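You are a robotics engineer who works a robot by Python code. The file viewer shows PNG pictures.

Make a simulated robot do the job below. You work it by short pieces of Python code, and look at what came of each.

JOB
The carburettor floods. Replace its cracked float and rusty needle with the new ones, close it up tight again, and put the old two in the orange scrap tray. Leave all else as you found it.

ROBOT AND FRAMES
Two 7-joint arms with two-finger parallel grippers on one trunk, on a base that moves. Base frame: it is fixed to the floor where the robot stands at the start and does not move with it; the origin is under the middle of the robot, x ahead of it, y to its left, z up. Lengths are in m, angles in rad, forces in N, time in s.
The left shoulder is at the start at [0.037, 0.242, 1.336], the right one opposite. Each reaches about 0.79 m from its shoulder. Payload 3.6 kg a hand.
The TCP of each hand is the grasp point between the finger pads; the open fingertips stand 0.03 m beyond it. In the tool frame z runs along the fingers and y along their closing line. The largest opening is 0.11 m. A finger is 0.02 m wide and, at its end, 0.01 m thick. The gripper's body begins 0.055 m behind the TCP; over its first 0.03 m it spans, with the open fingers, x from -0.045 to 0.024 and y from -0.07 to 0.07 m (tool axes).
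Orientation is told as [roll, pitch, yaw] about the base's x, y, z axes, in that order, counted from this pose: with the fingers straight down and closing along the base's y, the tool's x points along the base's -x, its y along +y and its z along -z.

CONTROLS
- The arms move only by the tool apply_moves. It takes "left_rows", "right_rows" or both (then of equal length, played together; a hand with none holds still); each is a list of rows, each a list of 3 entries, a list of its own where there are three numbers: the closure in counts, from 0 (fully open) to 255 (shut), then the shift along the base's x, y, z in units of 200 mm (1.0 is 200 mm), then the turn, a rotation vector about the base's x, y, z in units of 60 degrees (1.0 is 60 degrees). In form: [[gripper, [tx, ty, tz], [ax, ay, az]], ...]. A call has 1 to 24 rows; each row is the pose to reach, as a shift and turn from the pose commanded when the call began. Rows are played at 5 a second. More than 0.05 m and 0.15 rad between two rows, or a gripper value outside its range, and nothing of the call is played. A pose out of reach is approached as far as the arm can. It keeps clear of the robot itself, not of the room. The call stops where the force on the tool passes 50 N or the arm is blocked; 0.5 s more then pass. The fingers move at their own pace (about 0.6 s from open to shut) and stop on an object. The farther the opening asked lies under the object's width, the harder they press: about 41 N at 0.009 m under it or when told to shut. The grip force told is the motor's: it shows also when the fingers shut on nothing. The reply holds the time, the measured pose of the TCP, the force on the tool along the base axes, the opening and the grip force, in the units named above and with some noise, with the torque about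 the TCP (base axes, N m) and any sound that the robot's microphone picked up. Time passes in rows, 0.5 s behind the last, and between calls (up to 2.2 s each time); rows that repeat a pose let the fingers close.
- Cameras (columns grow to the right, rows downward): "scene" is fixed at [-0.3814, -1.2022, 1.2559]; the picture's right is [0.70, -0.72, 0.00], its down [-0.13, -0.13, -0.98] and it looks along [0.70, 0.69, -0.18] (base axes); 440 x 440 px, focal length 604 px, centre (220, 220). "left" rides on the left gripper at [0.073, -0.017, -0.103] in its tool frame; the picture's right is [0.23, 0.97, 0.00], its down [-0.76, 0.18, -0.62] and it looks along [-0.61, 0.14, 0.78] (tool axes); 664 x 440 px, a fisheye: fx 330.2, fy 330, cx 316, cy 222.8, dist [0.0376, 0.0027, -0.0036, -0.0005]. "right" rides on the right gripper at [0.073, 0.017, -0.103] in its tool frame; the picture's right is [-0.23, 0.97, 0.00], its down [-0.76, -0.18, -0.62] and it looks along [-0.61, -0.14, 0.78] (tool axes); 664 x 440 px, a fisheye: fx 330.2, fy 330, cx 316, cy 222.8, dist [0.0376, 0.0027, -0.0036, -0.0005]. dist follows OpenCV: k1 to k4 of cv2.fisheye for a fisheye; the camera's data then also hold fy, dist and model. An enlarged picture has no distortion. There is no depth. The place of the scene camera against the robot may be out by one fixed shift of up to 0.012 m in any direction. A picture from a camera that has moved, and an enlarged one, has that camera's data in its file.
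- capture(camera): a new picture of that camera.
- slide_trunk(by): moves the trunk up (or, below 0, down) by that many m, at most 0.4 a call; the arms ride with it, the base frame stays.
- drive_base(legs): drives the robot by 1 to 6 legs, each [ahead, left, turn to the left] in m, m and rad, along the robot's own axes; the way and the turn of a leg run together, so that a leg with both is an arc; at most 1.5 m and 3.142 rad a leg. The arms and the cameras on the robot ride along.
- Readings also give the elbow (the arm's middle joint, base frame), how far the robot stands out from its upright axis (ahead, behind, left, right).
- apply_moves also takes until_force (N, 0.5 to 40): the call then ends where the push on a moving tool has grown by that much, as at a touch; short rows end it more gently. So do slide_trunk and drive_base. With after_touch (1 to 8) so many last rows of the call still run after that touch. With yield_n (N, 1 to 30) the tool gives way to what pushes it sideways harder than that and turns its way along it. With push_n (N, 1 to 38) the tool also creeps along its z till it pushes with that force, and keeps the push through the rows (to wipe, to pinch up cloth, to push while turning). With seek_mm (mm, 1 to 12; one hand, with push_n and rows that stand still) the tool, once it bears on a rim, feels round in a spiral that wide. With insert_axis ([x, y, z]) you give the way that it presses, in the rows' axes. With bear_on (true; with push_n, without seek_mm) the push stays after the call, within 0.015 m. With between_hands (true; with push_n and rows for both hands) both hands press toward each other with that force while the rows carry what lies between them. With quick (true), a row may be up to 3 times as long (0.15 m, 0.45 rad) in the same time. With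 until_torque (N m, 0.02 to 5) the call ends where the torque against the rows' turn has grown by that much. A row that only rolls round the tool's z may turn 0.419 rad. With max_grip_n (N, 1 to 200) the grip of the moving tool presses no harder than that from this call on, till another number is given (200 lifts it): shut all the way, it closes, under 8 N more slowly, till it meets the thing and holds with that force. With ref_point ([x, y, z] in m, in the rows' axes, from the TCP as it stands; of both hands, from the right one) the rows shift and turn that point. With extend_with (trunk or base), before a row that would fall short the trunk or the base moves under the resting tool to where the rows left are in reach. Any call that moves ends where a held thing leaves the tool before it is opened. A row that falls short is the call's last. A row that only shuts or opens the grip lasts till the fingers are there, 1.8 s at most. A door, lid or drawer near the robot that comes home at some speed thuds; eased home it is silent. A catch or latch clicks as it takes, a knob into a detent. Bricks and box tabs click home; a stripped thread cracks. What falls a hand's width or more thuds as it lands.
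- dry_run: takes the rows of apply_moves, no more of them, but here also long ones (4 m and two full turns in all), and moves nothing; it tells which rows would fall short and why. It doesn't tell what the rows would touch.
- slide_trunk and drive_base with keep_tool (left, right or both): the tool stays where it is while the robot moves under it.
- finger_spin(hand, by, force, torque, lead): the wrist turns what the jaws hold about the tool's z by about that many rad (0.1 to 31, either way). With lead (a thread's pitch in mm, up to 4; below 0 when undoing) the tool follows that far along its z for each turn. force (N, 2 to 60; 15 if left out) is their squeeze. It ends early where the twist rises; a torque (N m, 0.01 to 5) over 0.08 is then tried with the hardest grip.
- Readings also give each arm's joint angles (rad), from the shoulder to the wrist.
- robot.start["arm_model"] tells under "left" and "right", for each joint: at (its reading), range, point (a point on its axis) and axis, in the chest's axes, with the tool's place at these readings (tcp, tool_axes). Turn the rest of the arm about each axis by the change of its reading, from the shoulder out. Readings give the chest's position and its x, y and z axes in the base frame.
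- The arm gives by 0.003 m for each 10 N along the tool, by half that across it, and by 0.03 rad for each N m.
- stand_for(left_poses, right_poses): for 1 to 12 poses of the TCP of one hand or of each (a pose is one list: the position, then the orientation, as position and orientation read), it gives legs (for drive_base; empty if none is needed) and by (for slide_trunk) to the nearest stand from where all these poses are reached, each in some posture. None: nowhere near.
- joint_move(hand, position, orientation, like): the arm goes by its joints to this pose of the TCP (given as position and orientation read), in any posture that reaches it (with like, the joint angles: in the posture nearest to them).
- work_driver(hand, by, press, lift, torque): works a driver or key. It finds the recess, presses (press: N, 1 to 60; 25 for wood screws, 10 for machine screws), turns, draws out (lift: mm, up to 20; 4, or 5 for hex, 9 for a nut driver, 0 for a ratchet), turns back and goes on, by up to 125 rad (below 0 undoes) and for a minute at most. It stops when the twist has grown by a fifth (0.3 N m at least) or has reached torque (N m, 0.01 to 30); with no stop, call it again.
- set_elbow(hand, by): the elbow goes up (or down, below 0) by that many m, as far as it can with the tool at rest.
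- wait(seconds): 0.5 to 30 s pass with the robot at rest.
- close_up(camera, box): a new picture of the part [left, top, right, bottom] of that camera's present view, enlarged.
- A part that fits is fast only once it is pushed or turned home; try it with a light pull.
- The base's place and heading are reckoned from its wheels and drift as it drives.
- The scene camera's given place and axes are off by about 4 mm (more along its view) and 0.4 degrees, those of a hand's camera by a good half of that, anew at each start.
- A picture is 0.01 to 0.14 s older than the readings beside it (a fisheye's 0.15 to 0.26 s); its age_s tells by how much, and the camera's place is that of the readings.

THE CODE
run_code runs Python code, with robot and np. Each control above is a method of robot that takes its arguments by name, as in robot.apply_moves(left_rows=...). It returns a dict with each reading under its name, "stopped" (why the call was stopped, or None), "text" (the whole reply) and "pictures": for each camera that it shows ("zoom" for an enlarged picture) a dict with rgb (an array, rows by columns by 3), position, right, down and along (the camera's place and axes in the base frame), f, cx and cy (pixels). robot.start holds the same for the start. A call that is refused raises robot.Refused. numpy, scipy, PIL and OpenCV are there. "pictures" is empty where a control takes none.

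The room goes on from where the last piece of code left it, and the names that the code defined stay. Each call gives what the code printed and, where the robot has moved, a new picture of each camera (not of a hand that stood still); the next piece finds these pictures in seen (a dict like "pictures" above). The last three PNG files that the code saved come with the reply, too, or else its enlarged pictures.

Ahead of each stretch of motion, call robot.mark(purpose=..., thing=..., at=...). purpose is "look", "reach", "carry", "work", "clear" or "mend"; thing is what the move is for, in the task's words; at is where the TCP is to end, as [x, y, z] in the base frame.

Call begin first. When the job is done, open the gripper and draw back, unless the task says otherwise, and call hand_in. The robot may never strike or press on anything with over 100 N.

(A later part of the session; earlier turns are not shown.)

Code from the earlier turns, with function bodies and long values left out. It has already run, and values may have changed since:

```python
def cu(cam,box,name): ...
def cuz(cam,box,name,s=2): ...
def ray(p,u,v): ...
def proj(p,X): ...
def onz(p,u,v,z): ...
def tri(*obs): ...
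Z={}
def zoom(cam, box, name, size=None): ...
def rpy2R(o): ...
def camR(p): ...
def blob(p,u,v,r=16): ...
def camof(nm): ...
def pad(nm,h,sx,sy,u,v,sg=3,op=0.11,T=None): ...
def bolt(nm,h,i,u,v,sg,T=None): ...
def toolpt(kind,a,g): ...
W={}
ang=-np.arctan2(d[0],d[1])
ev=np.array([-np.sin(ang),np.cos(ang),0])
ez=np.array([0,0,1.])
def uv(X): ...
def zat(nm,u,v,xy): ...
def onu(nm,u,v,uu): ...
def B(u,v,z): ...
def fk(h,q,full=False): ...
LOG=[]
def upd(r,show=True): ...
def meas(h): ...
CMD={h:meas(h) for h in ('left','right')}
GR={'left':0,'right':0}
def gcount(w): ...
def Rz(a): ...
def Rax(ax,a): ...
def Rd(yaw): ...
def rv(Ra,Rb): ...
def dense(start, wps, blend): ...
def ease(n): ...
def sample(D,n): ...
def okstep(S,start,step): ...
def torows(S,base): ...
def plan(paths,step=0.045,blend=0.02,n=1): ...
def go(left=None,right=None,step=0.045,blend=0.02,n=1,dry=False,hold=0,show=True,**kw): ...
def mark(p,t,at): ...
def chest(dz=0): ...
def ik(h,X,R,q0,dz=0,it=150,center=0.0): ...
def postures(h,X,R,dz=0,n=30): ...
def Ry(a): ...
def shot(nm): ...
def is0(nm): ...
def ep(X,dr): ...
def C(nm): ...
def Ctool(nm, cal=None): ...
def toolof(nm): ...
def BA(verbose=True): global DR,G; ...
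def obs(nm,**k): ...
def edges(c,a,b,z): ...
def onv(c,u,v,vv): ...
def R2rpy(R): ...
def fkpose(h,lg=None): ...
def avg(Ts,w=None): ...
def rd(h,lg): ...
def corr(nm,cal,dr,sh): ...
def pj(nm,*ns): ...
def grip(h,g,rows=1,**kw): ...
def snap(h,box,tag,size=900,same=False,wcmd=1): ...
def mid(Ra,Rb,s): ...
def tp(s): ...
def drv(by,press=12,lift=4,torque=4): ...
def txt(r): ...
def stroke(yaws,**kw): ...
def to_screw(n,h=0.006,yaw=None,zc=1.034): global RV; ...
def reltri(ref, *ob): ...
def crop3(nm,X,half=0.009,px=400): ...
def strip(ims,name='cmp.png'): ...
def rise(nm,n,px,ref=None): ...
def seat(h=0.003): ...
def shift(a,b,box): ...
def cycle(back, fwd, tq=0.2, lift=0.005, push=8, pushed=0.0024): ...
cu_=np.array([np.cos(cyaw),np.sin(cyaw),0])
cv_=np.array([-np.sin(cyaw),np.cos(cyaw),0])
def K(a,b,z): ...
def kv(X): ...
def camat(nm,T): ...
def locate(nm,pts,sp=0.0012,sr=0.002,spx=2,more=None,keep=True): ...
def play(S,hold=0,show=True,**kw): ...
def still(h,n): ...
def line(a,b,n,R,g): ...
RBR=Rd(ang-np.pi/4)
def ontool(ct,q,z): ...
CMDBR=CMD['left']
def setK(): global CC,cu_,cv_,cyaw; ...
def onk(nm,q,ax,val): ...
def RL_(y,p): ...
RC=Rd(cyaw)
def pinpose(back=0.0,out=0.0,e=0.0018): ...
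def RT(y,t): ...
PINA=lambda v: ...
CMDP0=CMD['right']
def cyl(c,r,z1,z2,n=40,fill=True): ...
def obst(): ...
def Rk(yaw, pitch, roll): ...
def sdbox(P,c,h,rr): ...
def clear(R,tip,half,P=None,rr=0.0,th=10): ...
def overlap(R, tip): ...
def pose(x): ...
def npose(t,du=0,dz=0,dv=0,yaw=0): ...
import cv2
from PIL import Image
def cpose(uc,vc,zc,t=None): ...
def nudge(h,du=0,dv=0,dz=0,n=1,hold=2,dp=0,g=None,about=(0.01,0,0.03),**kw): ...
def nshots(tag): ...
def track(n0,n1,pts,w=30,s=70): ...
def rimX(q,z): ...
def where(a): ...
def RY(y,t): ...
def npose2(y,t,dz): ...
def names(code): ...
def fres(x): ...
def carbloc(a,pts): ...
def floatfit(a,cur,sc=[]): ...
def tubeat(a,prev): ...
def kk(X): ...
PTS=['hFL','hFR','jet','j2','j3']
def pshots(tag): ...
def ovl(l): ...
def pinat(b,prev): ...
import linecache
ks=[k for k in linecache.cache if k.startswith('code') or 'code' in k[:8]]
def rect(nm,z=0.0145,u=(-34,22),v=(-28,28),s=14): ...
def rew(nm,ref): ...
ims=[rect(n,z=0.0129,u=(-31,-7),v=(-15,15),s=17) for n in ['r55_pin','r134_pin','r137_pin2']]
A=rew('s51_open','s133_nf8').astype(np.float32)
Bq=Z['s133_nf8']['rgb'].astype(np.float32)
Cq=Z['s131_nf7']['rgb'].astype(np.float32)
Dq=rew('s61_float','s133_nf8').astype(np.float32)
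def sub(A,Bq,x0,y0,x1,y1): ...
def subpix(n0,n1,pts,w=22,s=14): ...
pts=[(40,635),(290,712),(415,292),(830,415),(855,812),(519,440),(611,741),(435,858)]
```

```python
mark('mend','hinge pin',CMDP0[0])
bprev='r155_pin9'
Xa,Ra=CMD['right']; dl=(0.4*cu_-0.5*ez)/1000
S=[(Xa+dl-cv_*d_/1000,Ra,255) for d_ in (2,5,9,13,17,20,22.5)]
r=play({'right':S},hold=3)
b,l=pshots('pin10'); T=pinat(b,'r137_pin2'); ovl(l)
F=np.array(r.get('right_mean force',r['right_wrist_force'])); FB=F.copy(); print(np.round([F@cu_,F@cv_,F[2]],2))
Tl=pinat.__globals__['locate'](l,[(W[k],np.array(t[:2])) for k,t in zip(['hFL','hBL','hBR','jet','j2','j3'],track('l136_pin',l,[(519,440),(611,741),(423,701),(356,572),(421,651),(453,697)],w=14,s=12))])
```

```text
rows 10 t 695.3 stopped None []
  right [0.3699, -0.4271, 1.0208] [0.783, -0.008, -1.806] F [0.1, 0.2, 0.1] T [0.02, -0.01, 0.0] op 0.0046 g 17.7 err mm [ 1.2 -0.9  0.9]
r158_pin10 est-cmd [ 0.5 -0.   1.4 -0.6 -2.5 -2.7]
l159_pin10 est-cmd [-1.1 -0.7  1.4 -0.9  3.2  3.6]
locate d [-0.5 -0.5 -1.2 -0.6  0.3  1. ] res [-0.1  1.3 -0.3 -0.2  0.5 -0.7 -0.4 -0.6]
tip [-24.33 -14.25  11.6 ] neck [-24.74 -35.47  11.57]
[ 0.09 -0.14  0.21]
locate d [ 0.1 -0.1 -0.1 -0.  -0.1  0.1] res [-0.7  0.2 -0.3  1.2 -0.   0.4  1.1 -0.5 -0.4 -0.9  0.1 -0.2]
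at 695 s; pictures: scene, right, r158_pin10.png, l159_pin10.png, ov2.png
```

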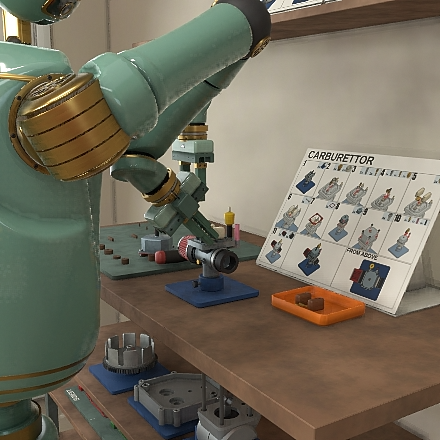

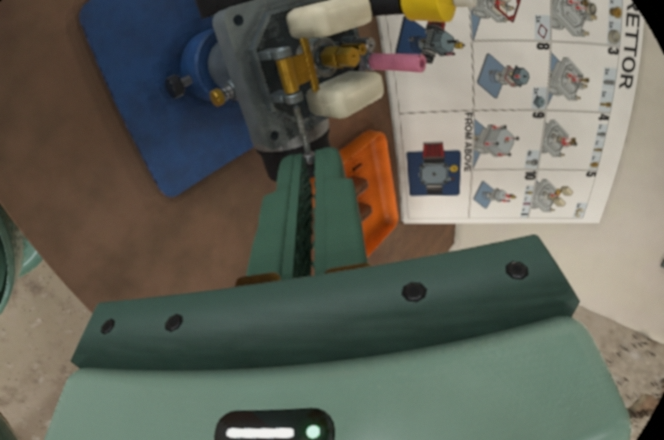

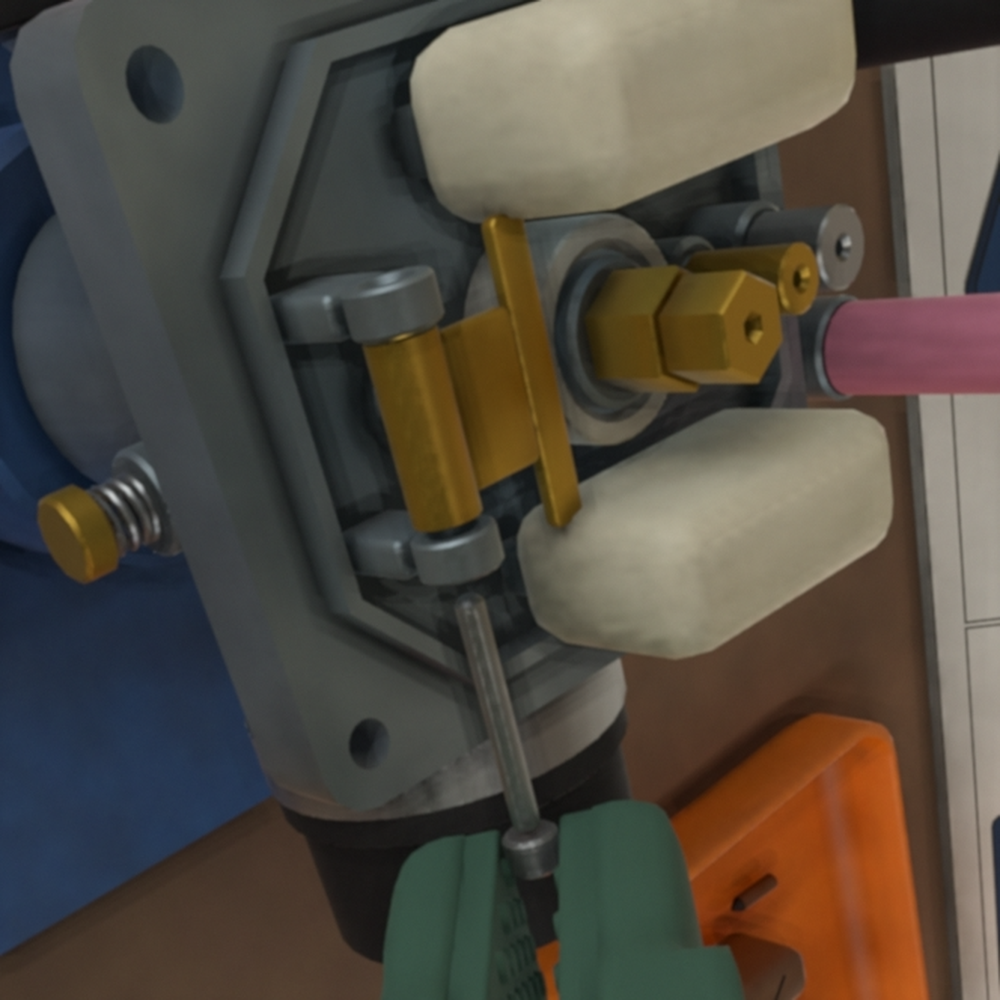

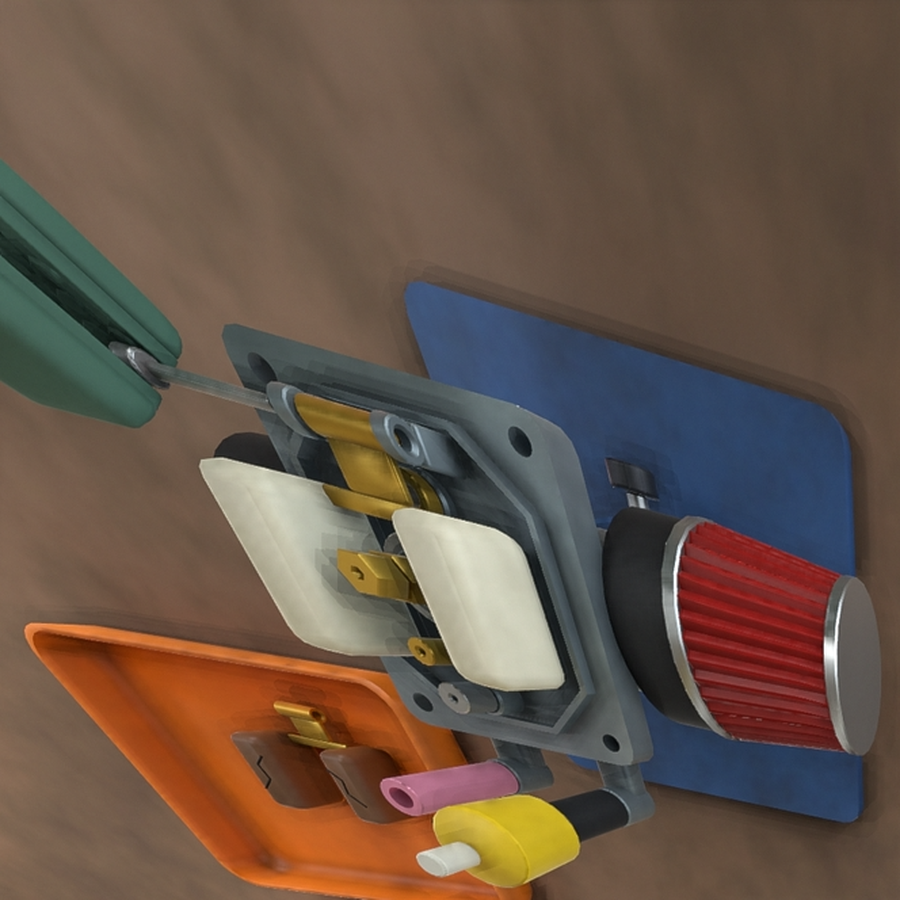

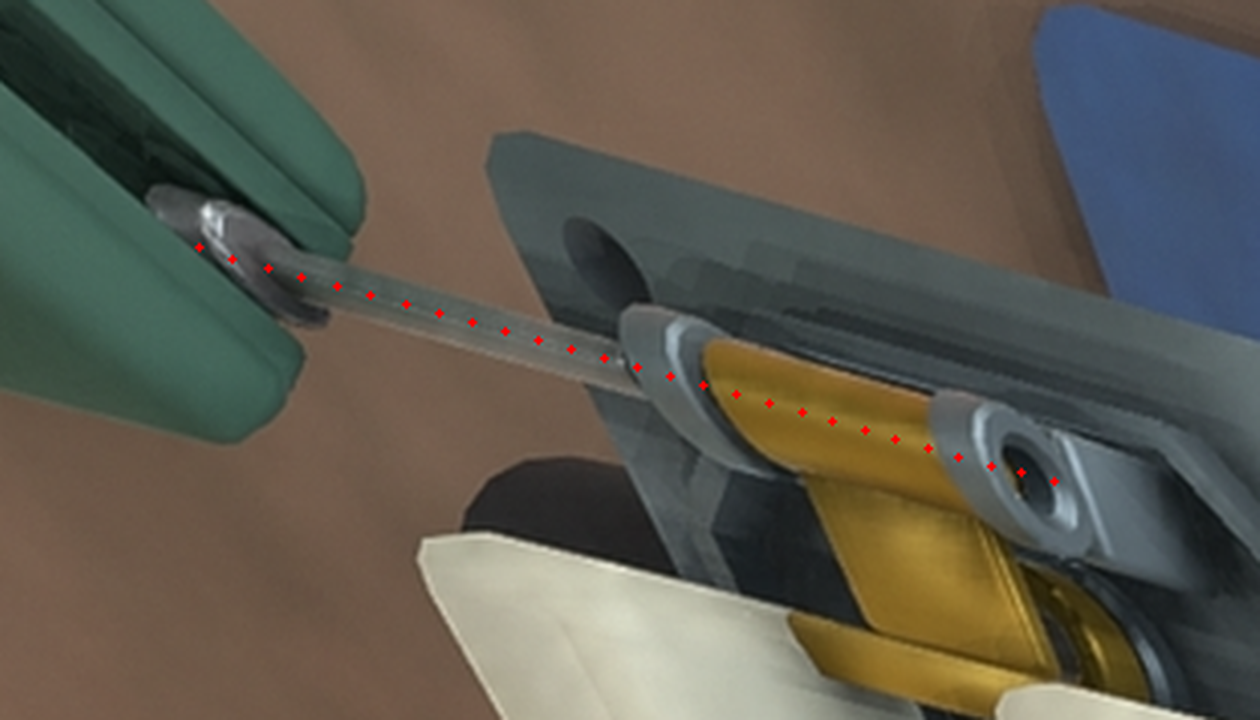

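```python
mark('work','hinge pin',CMDP0[0])
def fk3(r):
    F=np.array(r.get('right_mean force',r['right_wrist_force'])); print('F uvz',np.round([F@cu_,F@cv_,F[2]],2),[l_ for l_ in txt(r) if 'joints' not in l_])
r=nudge('right',0,22.5,0,n=8,hold=0,until_force=4); fk3(r)
if not r['stopped']:
    r=nudge('right',0,6.0,0,n=5,hold=3); fk3(r)
b,l=pshots('pin11'); T=pinat(b,'r149_pin7'); ovl(l)
b2=snap('right',[235,50,395,210],'pin11b',1000,same=False)
```

```text
rows 8 t 697.3 stopped None []
  right [0.3739, -0.4042, 1.0204] [0.781, -0.008, -1.806] F [1.2, 0.6, 0.7] T [-0.02, -0.02, 0.01] op 0.0046 g 18.3 err mm [-0.1  0.1  0.5]
  mean None
F uvz [1.03 0.87 0.7 ] []
rows 8 t 699.0 stopped None []
  right [0.3754, -0.4026, 1.0202] [0.779, -0.013, -1.816] F [-2.2, -9.3, -0.2] T [-0.14, 0.05, -0.16] op 0.0046 g 18.0 err mm [-0.  -4.1  0.3]
  mean [-2.53, -8.62, -0.53]
F uvz [-0.43 -8.97 -0.53] []
r160_pin11 est-cmd [ -0.8  -4.1   0.9  -6.7   0.  -11.2]
l161_pin11 est-cmd [-1.1 -2.3  0.4 -0.1  2.7  3.4]
locate d [-0.4 -0.6 -0.6  0.   0.1 -0.6] res [ 0.2 -0.6 -0.   0.3  0.  -0.3 -0.2  0.5 -0.2  0.4]
tip [-24.22  10.5   11.46] neck [-24.84 -10.71  11.54]
r162_pin11b est-cmd [ -0.8  -4.1   0.9  -6.7   0.  -11.2]
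at 699 s; pictures: scene, right, l161_pin11.png, ov2.png, r162_pin11b.png
```

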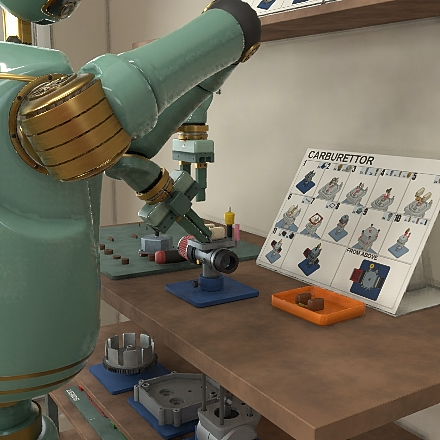

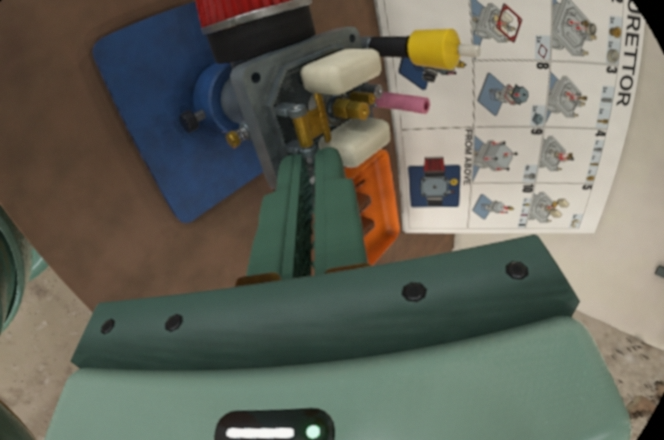

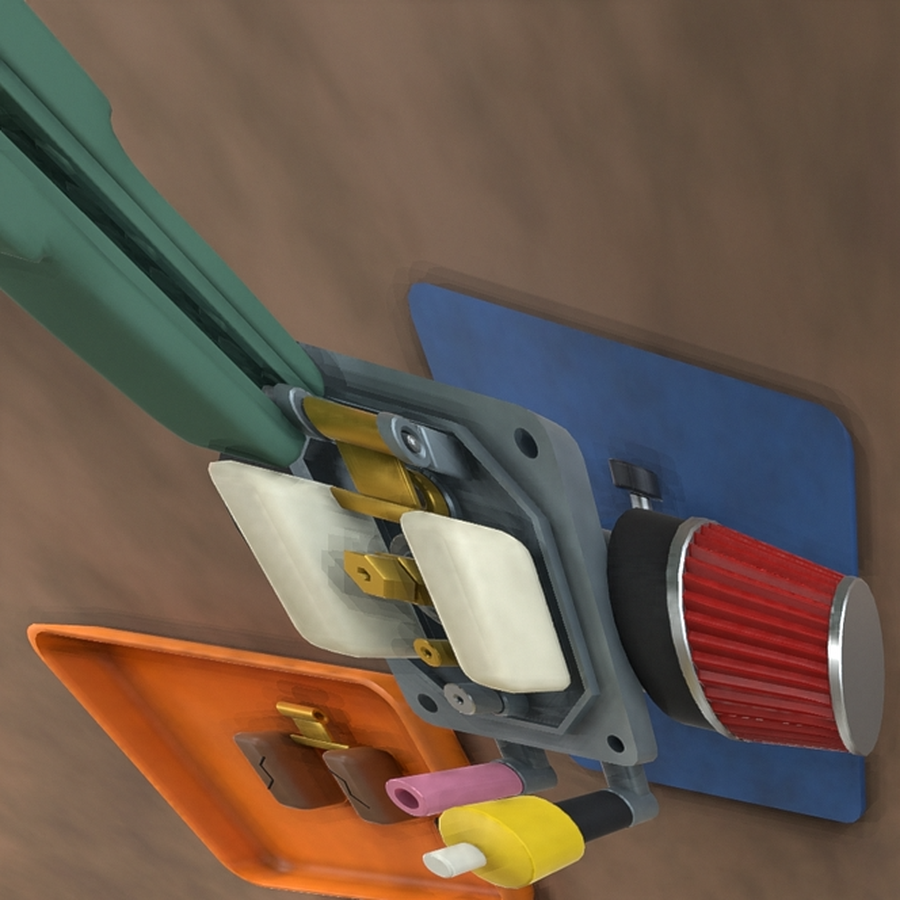

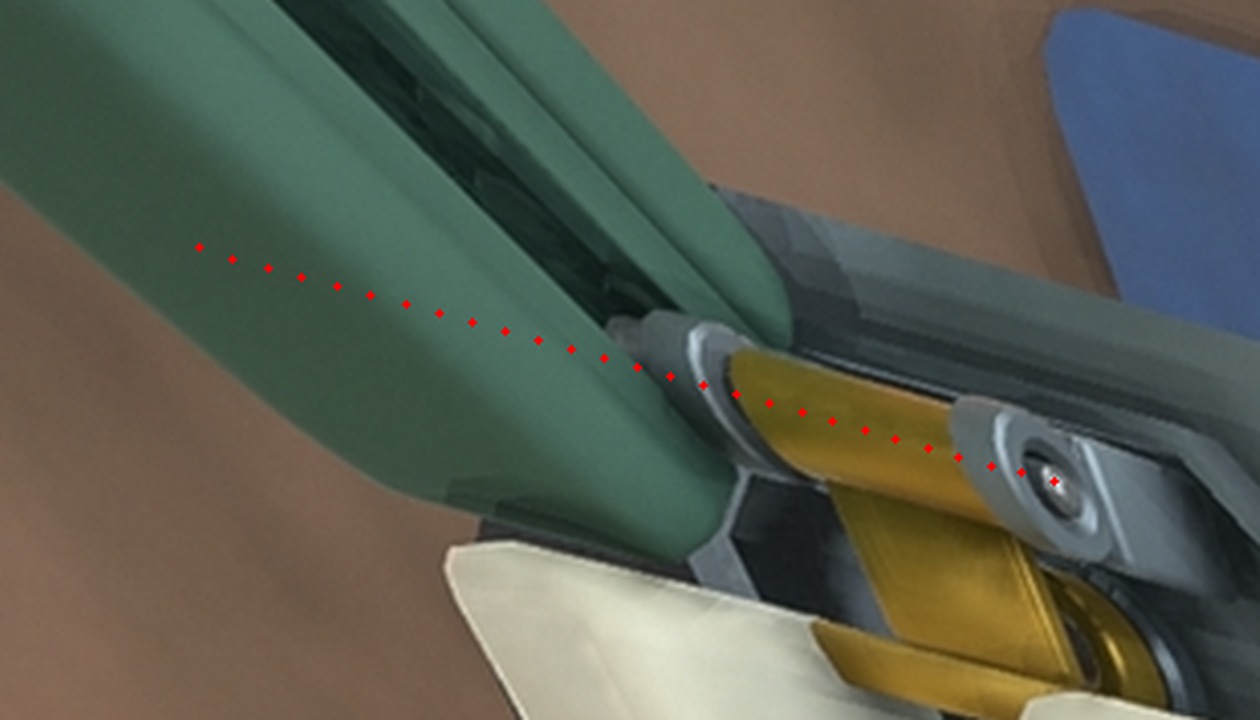

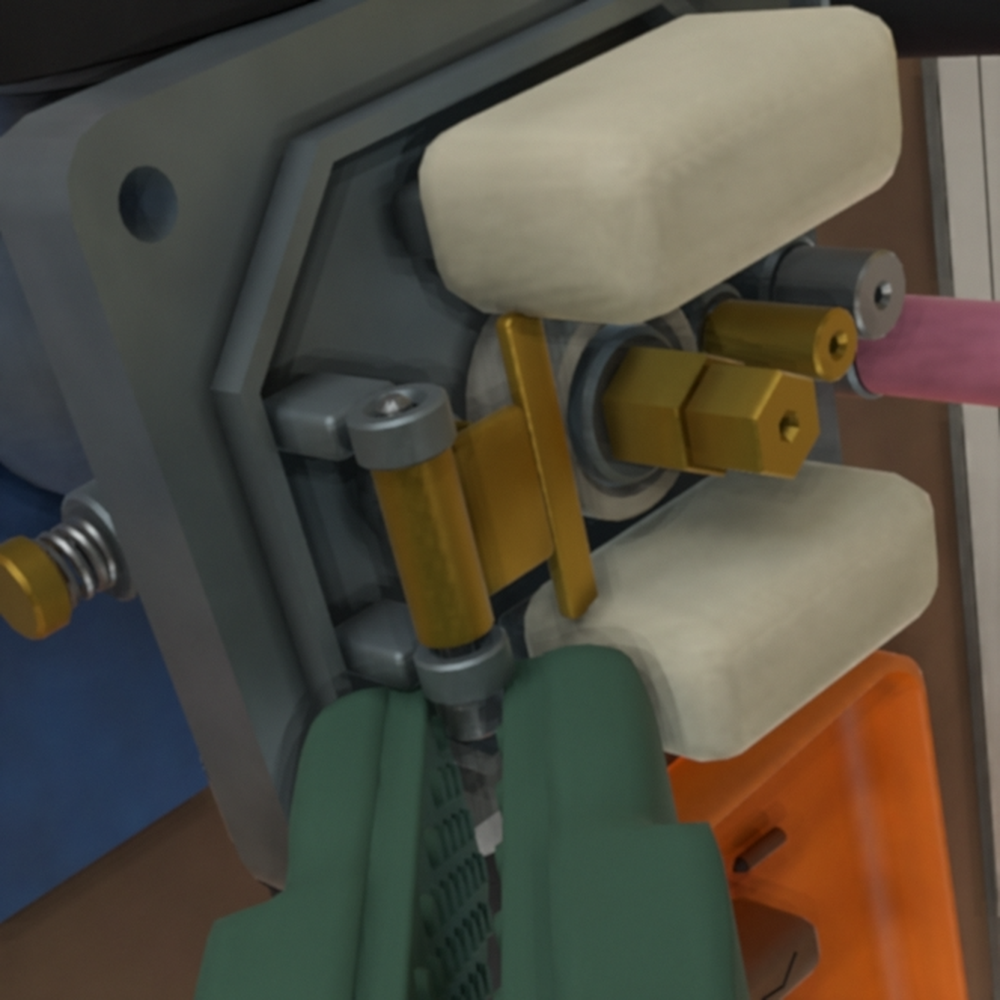

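```python
r=nudge('right',0,-3.3,0,n=2,hold=2); fk3(r)
bA=snap('right',[235,50,395,210],'pin12b',1000)
r=nudge('right',0,0,0,n=1,hold=3,g=gcount(0.0068)); fk3(r)
bB=snap('right',[235,50,395,210],'pin13b',1000)
l=snap('left',[0,0,130,130],'pin13',900); ovl(l)
for n in (bA,bB): pinat(n,'r151_pin7b')
ims=[rect(n,z=0.0129,u=(-31,-15),v=(-17,15),s=20) for n in ['r55_pin','r56_pin',bA,bB]]
for im in ims:
    cv2.line(im,(int((31-25.0)*20),0),(int((31-25.0)*20),640),(0,255,0),1)
Image.fromarray(np.hstack(ims)).save('cmp.png'); Image.fromarray(Z[bB]['rgb']).save('cmp2.png')
```

```text
rows 4 t 699.9 stopped None []
  right [0.3756, -0.4028, 1.0203] [0.782, -0.011, -1.808] F [-1.7, -2.6, -1.0] T [-0.02, 0.03, -0.06] op 0.0046 g 18.0 err mm [ 0.9 -1.1  0.4]
  mean [-1.01, -3.87, -0.24]
F uvz [-0.07 -4.   -0.24] []
r163_pin12b est-cmd [ 0.9 -0.9  0.7 -4.4 -2.1 -5.5]
rows 4 t 700.9 stopped None []
  right [0.3753, -0.4026, 1.0202] [0.784, -0.011, -1.804] F [-1.1, -3.6, 1.4] T [-0.07, 0.01, -0.07] op 0.0066 g 0.0 err mm [ 0.6 -0.9  0.3]
  mean [-1.51, -2.99, 0.99]
F uvz [-0.77 -3.26  0.99] []
r164_pin13b est-cmd [ 0.1 -0.4  0.5 -3.4 -4.5 -0.8]
l165_pin13 est-cmd [-1.2 -1.2  0.6 -0.8  3.   3.4]
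locate d [-0.6 -0.5 -0.7 -0.2  0.3  0.3] res [-0.   0.6  0.2 -0.6 -0.1  0.2 -0.3 -0.2]
tip [-23.92  10.26  11.32] neck [-24.39 -10.96  11.36]
locate d [-0.1 -0.8  0.3 -0.   0.1 -0.2] res [ 0.   0.   0.4 -0.2 -0.  -0.  -0.3  0.3]
tip [-24.11  10.4   12.31] neck [-24.5  -10.82  12.31]
at 701 s; pictures: scene, ov2.png, cmp.png, cmp2.png
```

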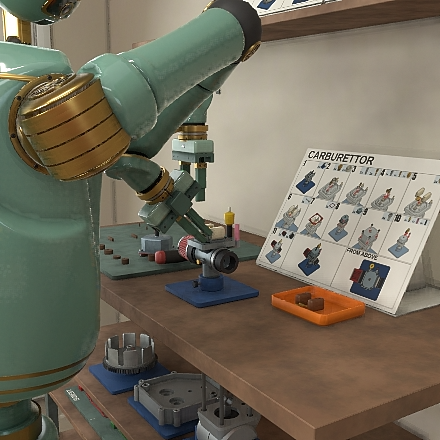

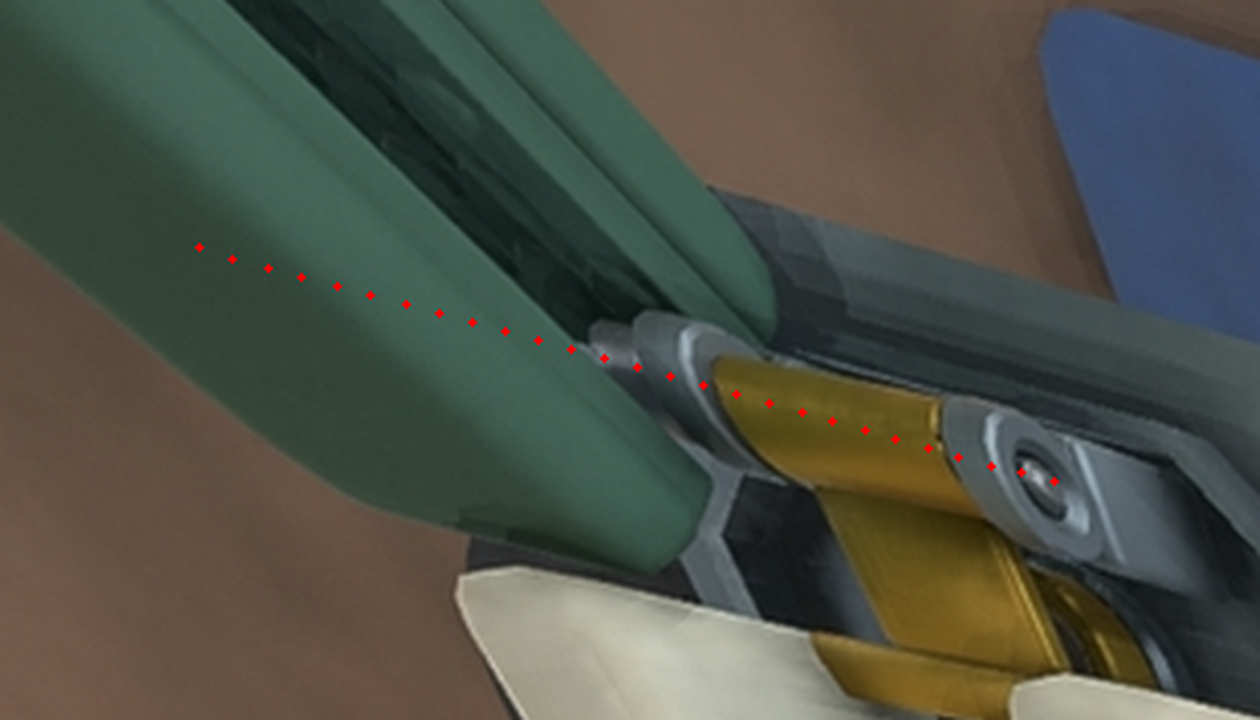

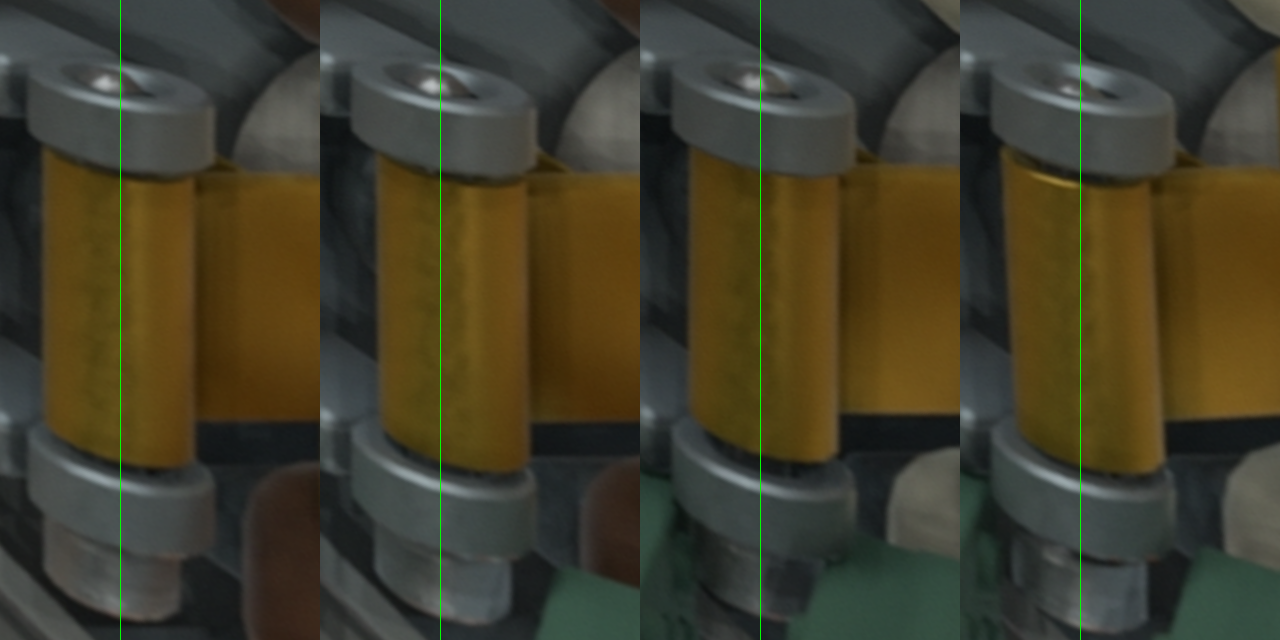

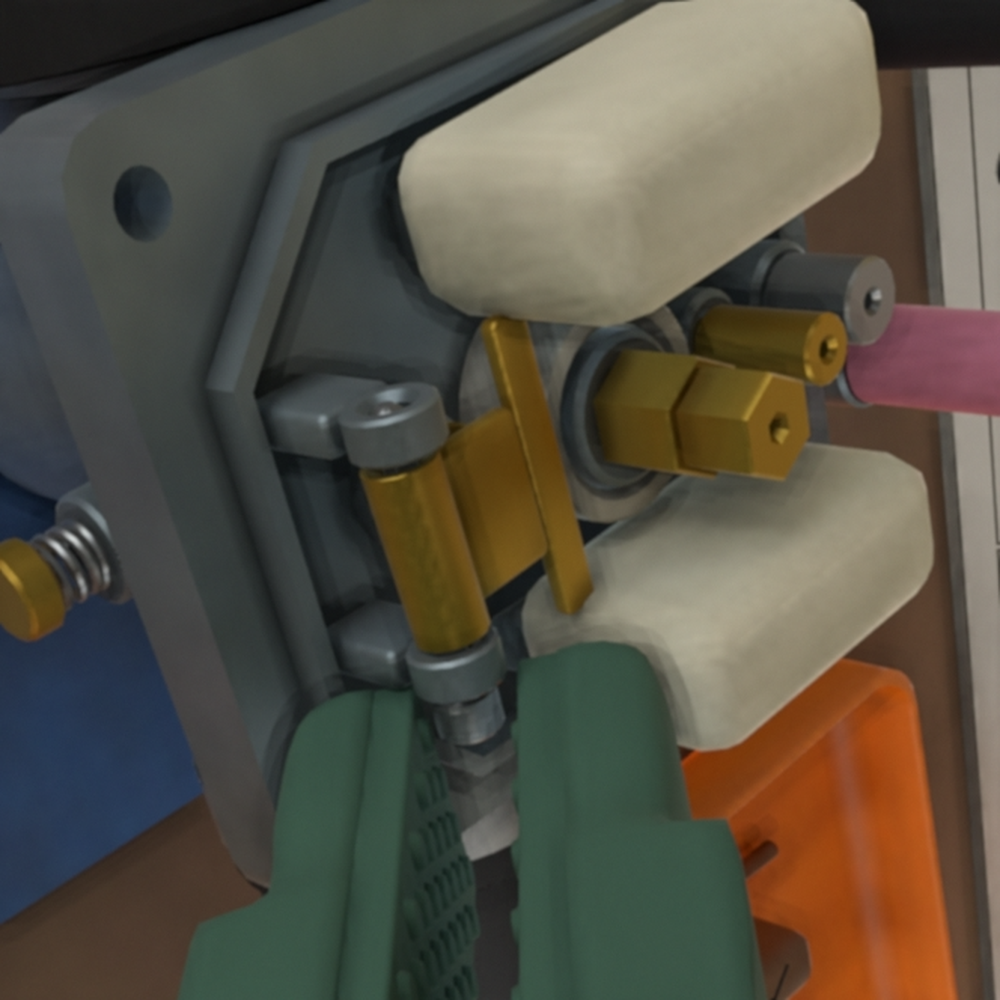

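```python
Xa,Ra=CMD['right']; dl=(-0.6*cu_+0.3*ez)/1000; g0=GR['right']
S=[(Xa+dl-cv_*d_/1000,Ra,g0) for d_ in (1.4,4,7.0,7.0)]+[(Xa+dl-cv_*0.007,Ra,gcount(0.0008))]*2
r=play({'right':S}); fk3(r)
bA=snap('right',[235,50,395,210],'pin14b',1000)
r=nudge('right',0,4.4,0,n=5,hold=3); fk3(r)
bB=snap('right',[235,50,395,210],'pin15b',1000)
for n in (bA,bB): pinat(n,'r151_pin7b')
ims=[rect(n,z=0.0129,u=(-31,-15),v=(-17,15),s=20) for n in ['r55_pin','r164_pin13b',bA,bB]]
for im in ims: cv2.line(im,(int((31-25.0)*20),0),(int((31-25.0)*20),640),(0,255,0),1)
Image.fromarray(np.hstack(ims)).save('cmp.png')
```

```text
rows 6 t 702.5 stopped None []
  right [0.3731, -0.4108, 1.0214] [0.784, -0.008, -1.802] F [0.5, -1.2, -0.6] T [-0.04, 0.01, -0.02] op 0.0 g 2.0 err mm [ 0.7 -2.4  1.2]
F uvz [-0.14 -0.28  0.13] []
r166_pin14b est-cmd [ 0.6 -1.   0.9 -1.2 -5.2  2.8]
rows 8 t 704.2 stopped None []
  right [0.3734, -0.4056, 1.0213] [0.782, -0.008, -1.807] F [-1.2, -3.4, 1.7] T [-0.05, -0.02, -0.06] op 0.0 g 1.8 err mm [-0.1 -1.5  1.1]
  mean [-0.82, -3.24, 1.14]
F uvz [-0.04 -3.34  1.14] []
r167_pin15b est-cmd [-0.  -1.2  0.8 -2.1 -4.3 -1.5]
locate d [ 0.  -0.1 -0.2  0.  -0.1 -0.3] res [ 0.1 -0.2 -0.5 -0.1  0.1  0.1  0.2  0.3]
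tip [-24.45   3.98  12.45] neck [-24.77 -17.24  12.4 ]
locate d [-0.2 -1.3  0.  -0.3  0.1  0.2] res [ 0.   0.7  0.1 -0.7 -0.2  0.2  0.2  0. ]
tip [-24.66   6.6   12.54] neck [-25.06 -14.62  12.52]
at 704 s; pictures: scene, right, r166_pin14b.png, r167_pin15b.png, cmp.png
```

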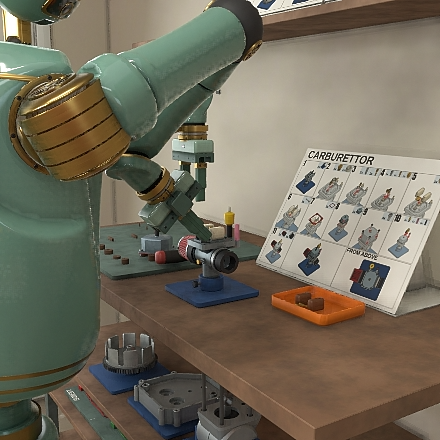

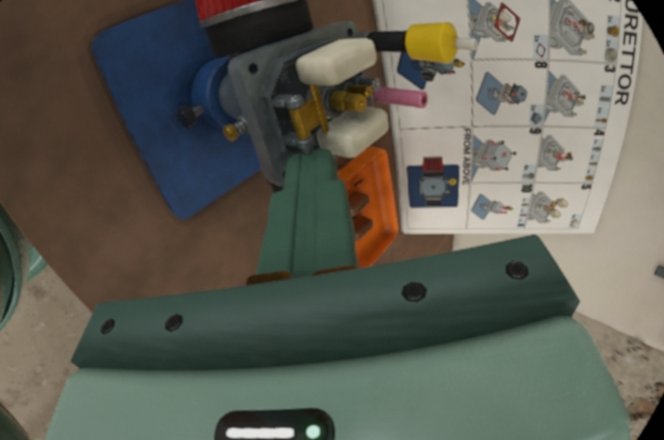

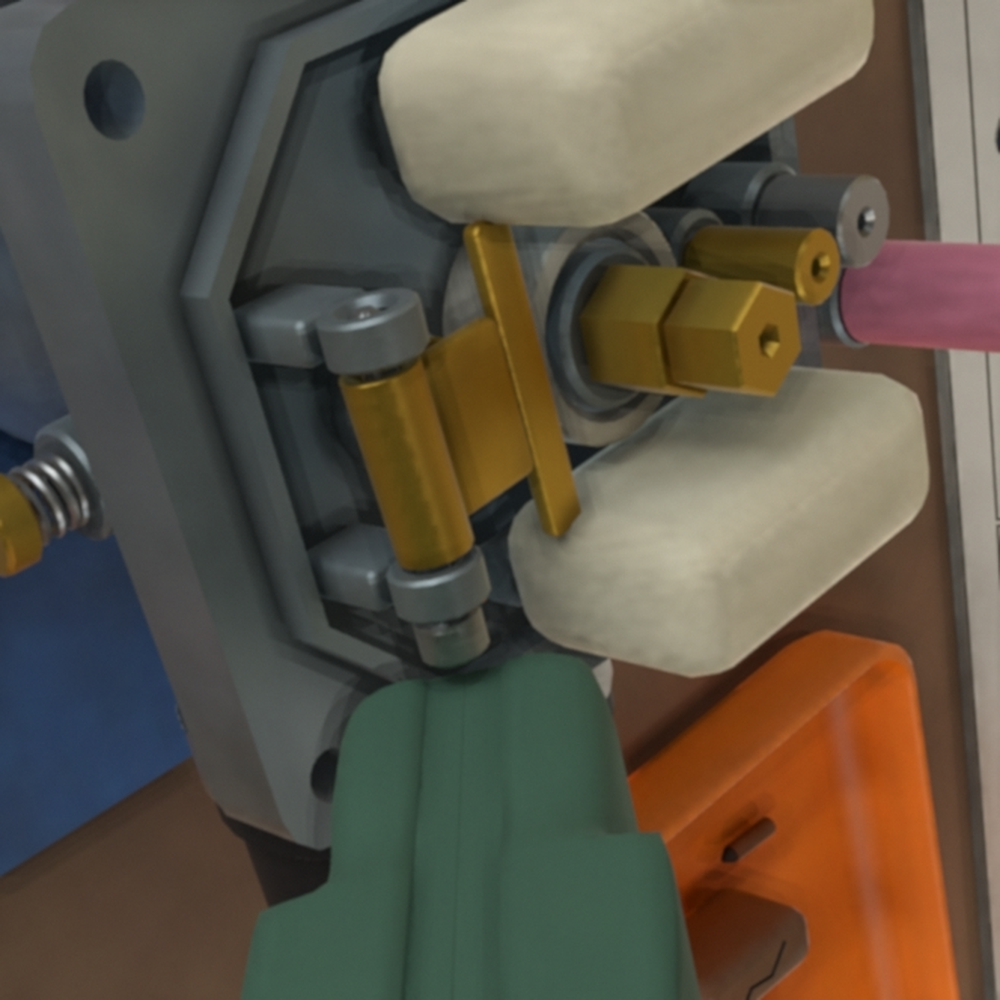

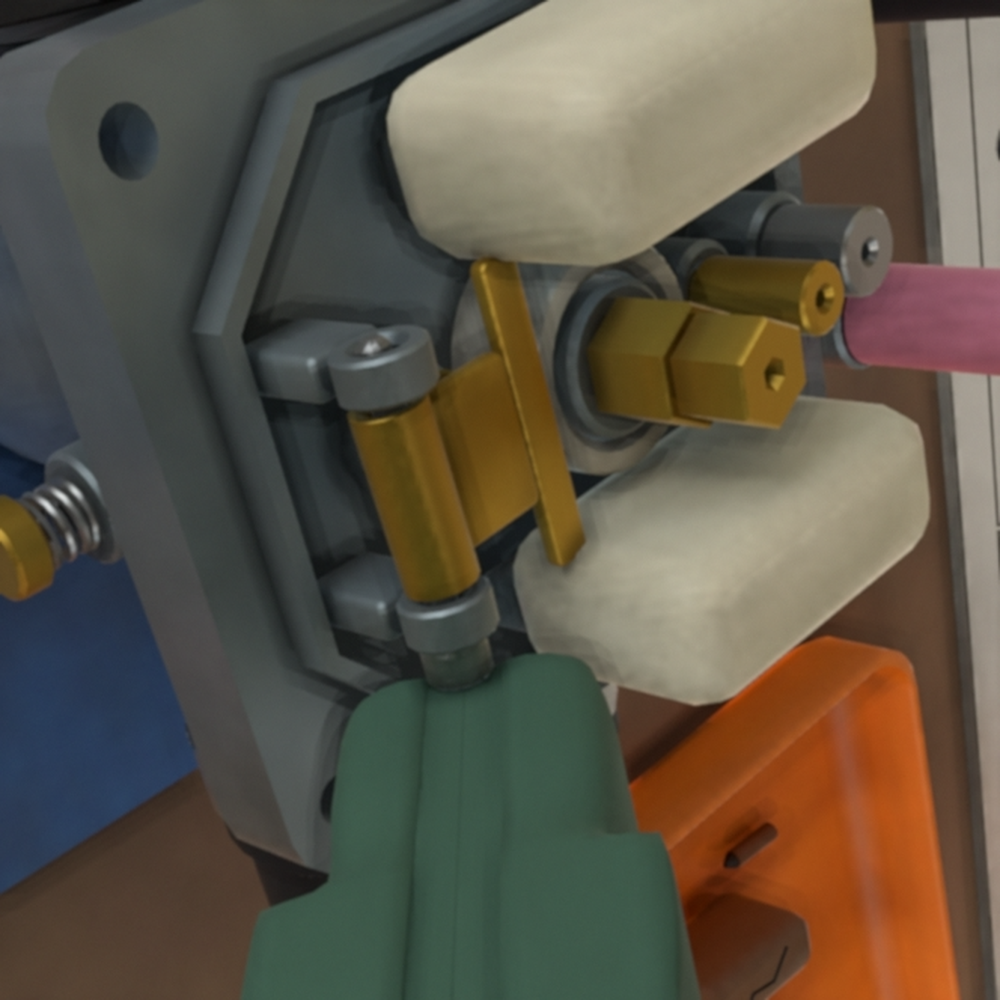

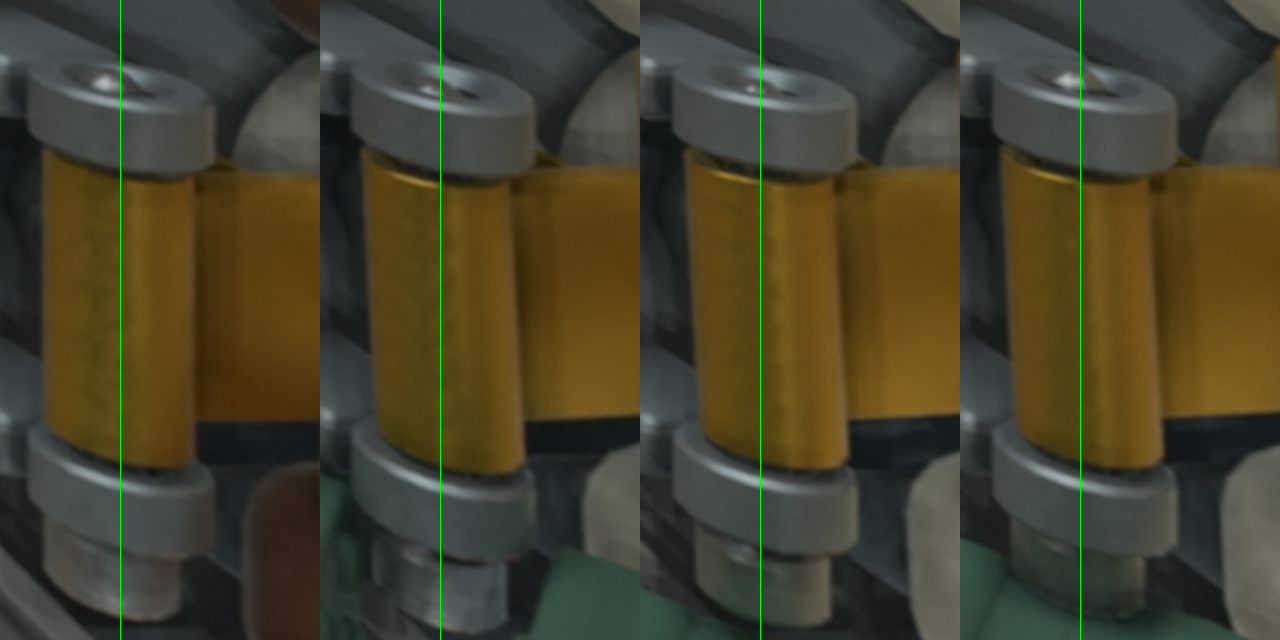

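```python
Xa,Ra=CMD['right']; g0=GR['right']
XSQ=K(0.002,0.0,1.052)
Rp=[(Xa+0.0015*cv_,Ra,g0)]*2+[(Xa-0.002*cv_,Ra,g0),(Xa-0.007*cv_,Ra,g0)]
CMDs=CMD['right']; CMD['right']=(Xa-0.007*cv_,Ra)
Rp+=plan({'right':[(Xa-0.012*cv_+[0,0,0.04],RT(-86,36),g0),(K(-0.01,-0.02,1.10),RT(-40,10),gcount(0.03)),(XSQ+[0,0,0.03],RT(-3,0),gcount(0.058)),(XSQ,RC,gcount(0.058))]},step=0.04,blend=0.012)['right']
CMD['right']=CMDs
XBH=np.r_[CMDBR[0][:2],0.985]
Lp=plan({'left':[(XBH+[0,0,0.06]-0.02*ev,Rd(ang-0.6),gcount(0.076)),(XBH,RBR,gcount(0.076))]},step=0.025,blend=0.02)['left']
N_=max(len(Rp),len(Lp)); print(len(Rp),len(Lp)); Lq=Lp+[Lp[-1]]*(N_-len(Lp)); Rp=Rp+[Rp[-1]]*(N_-len(Rp))
idx=sorted(set(np.linspace(0,N_-1,min(N_,23)).round().astype(int)))
r=robot.dry_run(left_rows=torows([Lq[i] for i in idx]+[Lq[-1]],CMD['left']),right_rows=torows([Rp[i] for i in idx]+[(K(0.002,0,1.031),RC,120)],CMD['right'])); print(r['text'])
if 'every row is in reach' in r['text']:
    mark('mend','new float',K(0.002,0,1.031))
    r=play({'left':Lq,'right':Rp},hold=2)
    b=snap('right',[212,30,412,230],'sq',1000)
    l=snap('left',[170,40,470,300],'bowl2',900)
    print({k:np.round(proj(C(b),W[k])) for k in PTS})
```

```text
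20 11
every row is in reach
rows 22 t 708.7 stopped None []
  left [0.5083, -0.1224, 0.9857] [-0.004, -0.003, -1.048] F [0.2, 0.4, 0.3] T [-0.01, -0.01, 0.02] op 0.0756 g 0.1 err mm [-0.9 -0.5  0.7]
  right [0.4243, -0.3938, 1.0519] [0.0, 0.002, -0.236] F [0.8, 0.5, 0.0] T [0.0, -0.01, 0.01] op 0.0571 g 0.0 err mm [-0.1 -0.6 -0.1]
r168_sq est-cmd [ 0.1  1.1  0.1 -0.7  1.2 -0.6]
l169_bowl2 est-cmd [-0.6  0.   1.4 -3.4  1.1  5.9]
{'hFL': array([672., 268.]), 'hFR': array([213., 383.]), 'jet': array([501., 689.]), 'j2': array([531., 769.]), 'j3': array([549., 825.])}
at 709 s; pictures: scene, right, left, r168_sq.png, l169_bowl2.png
```

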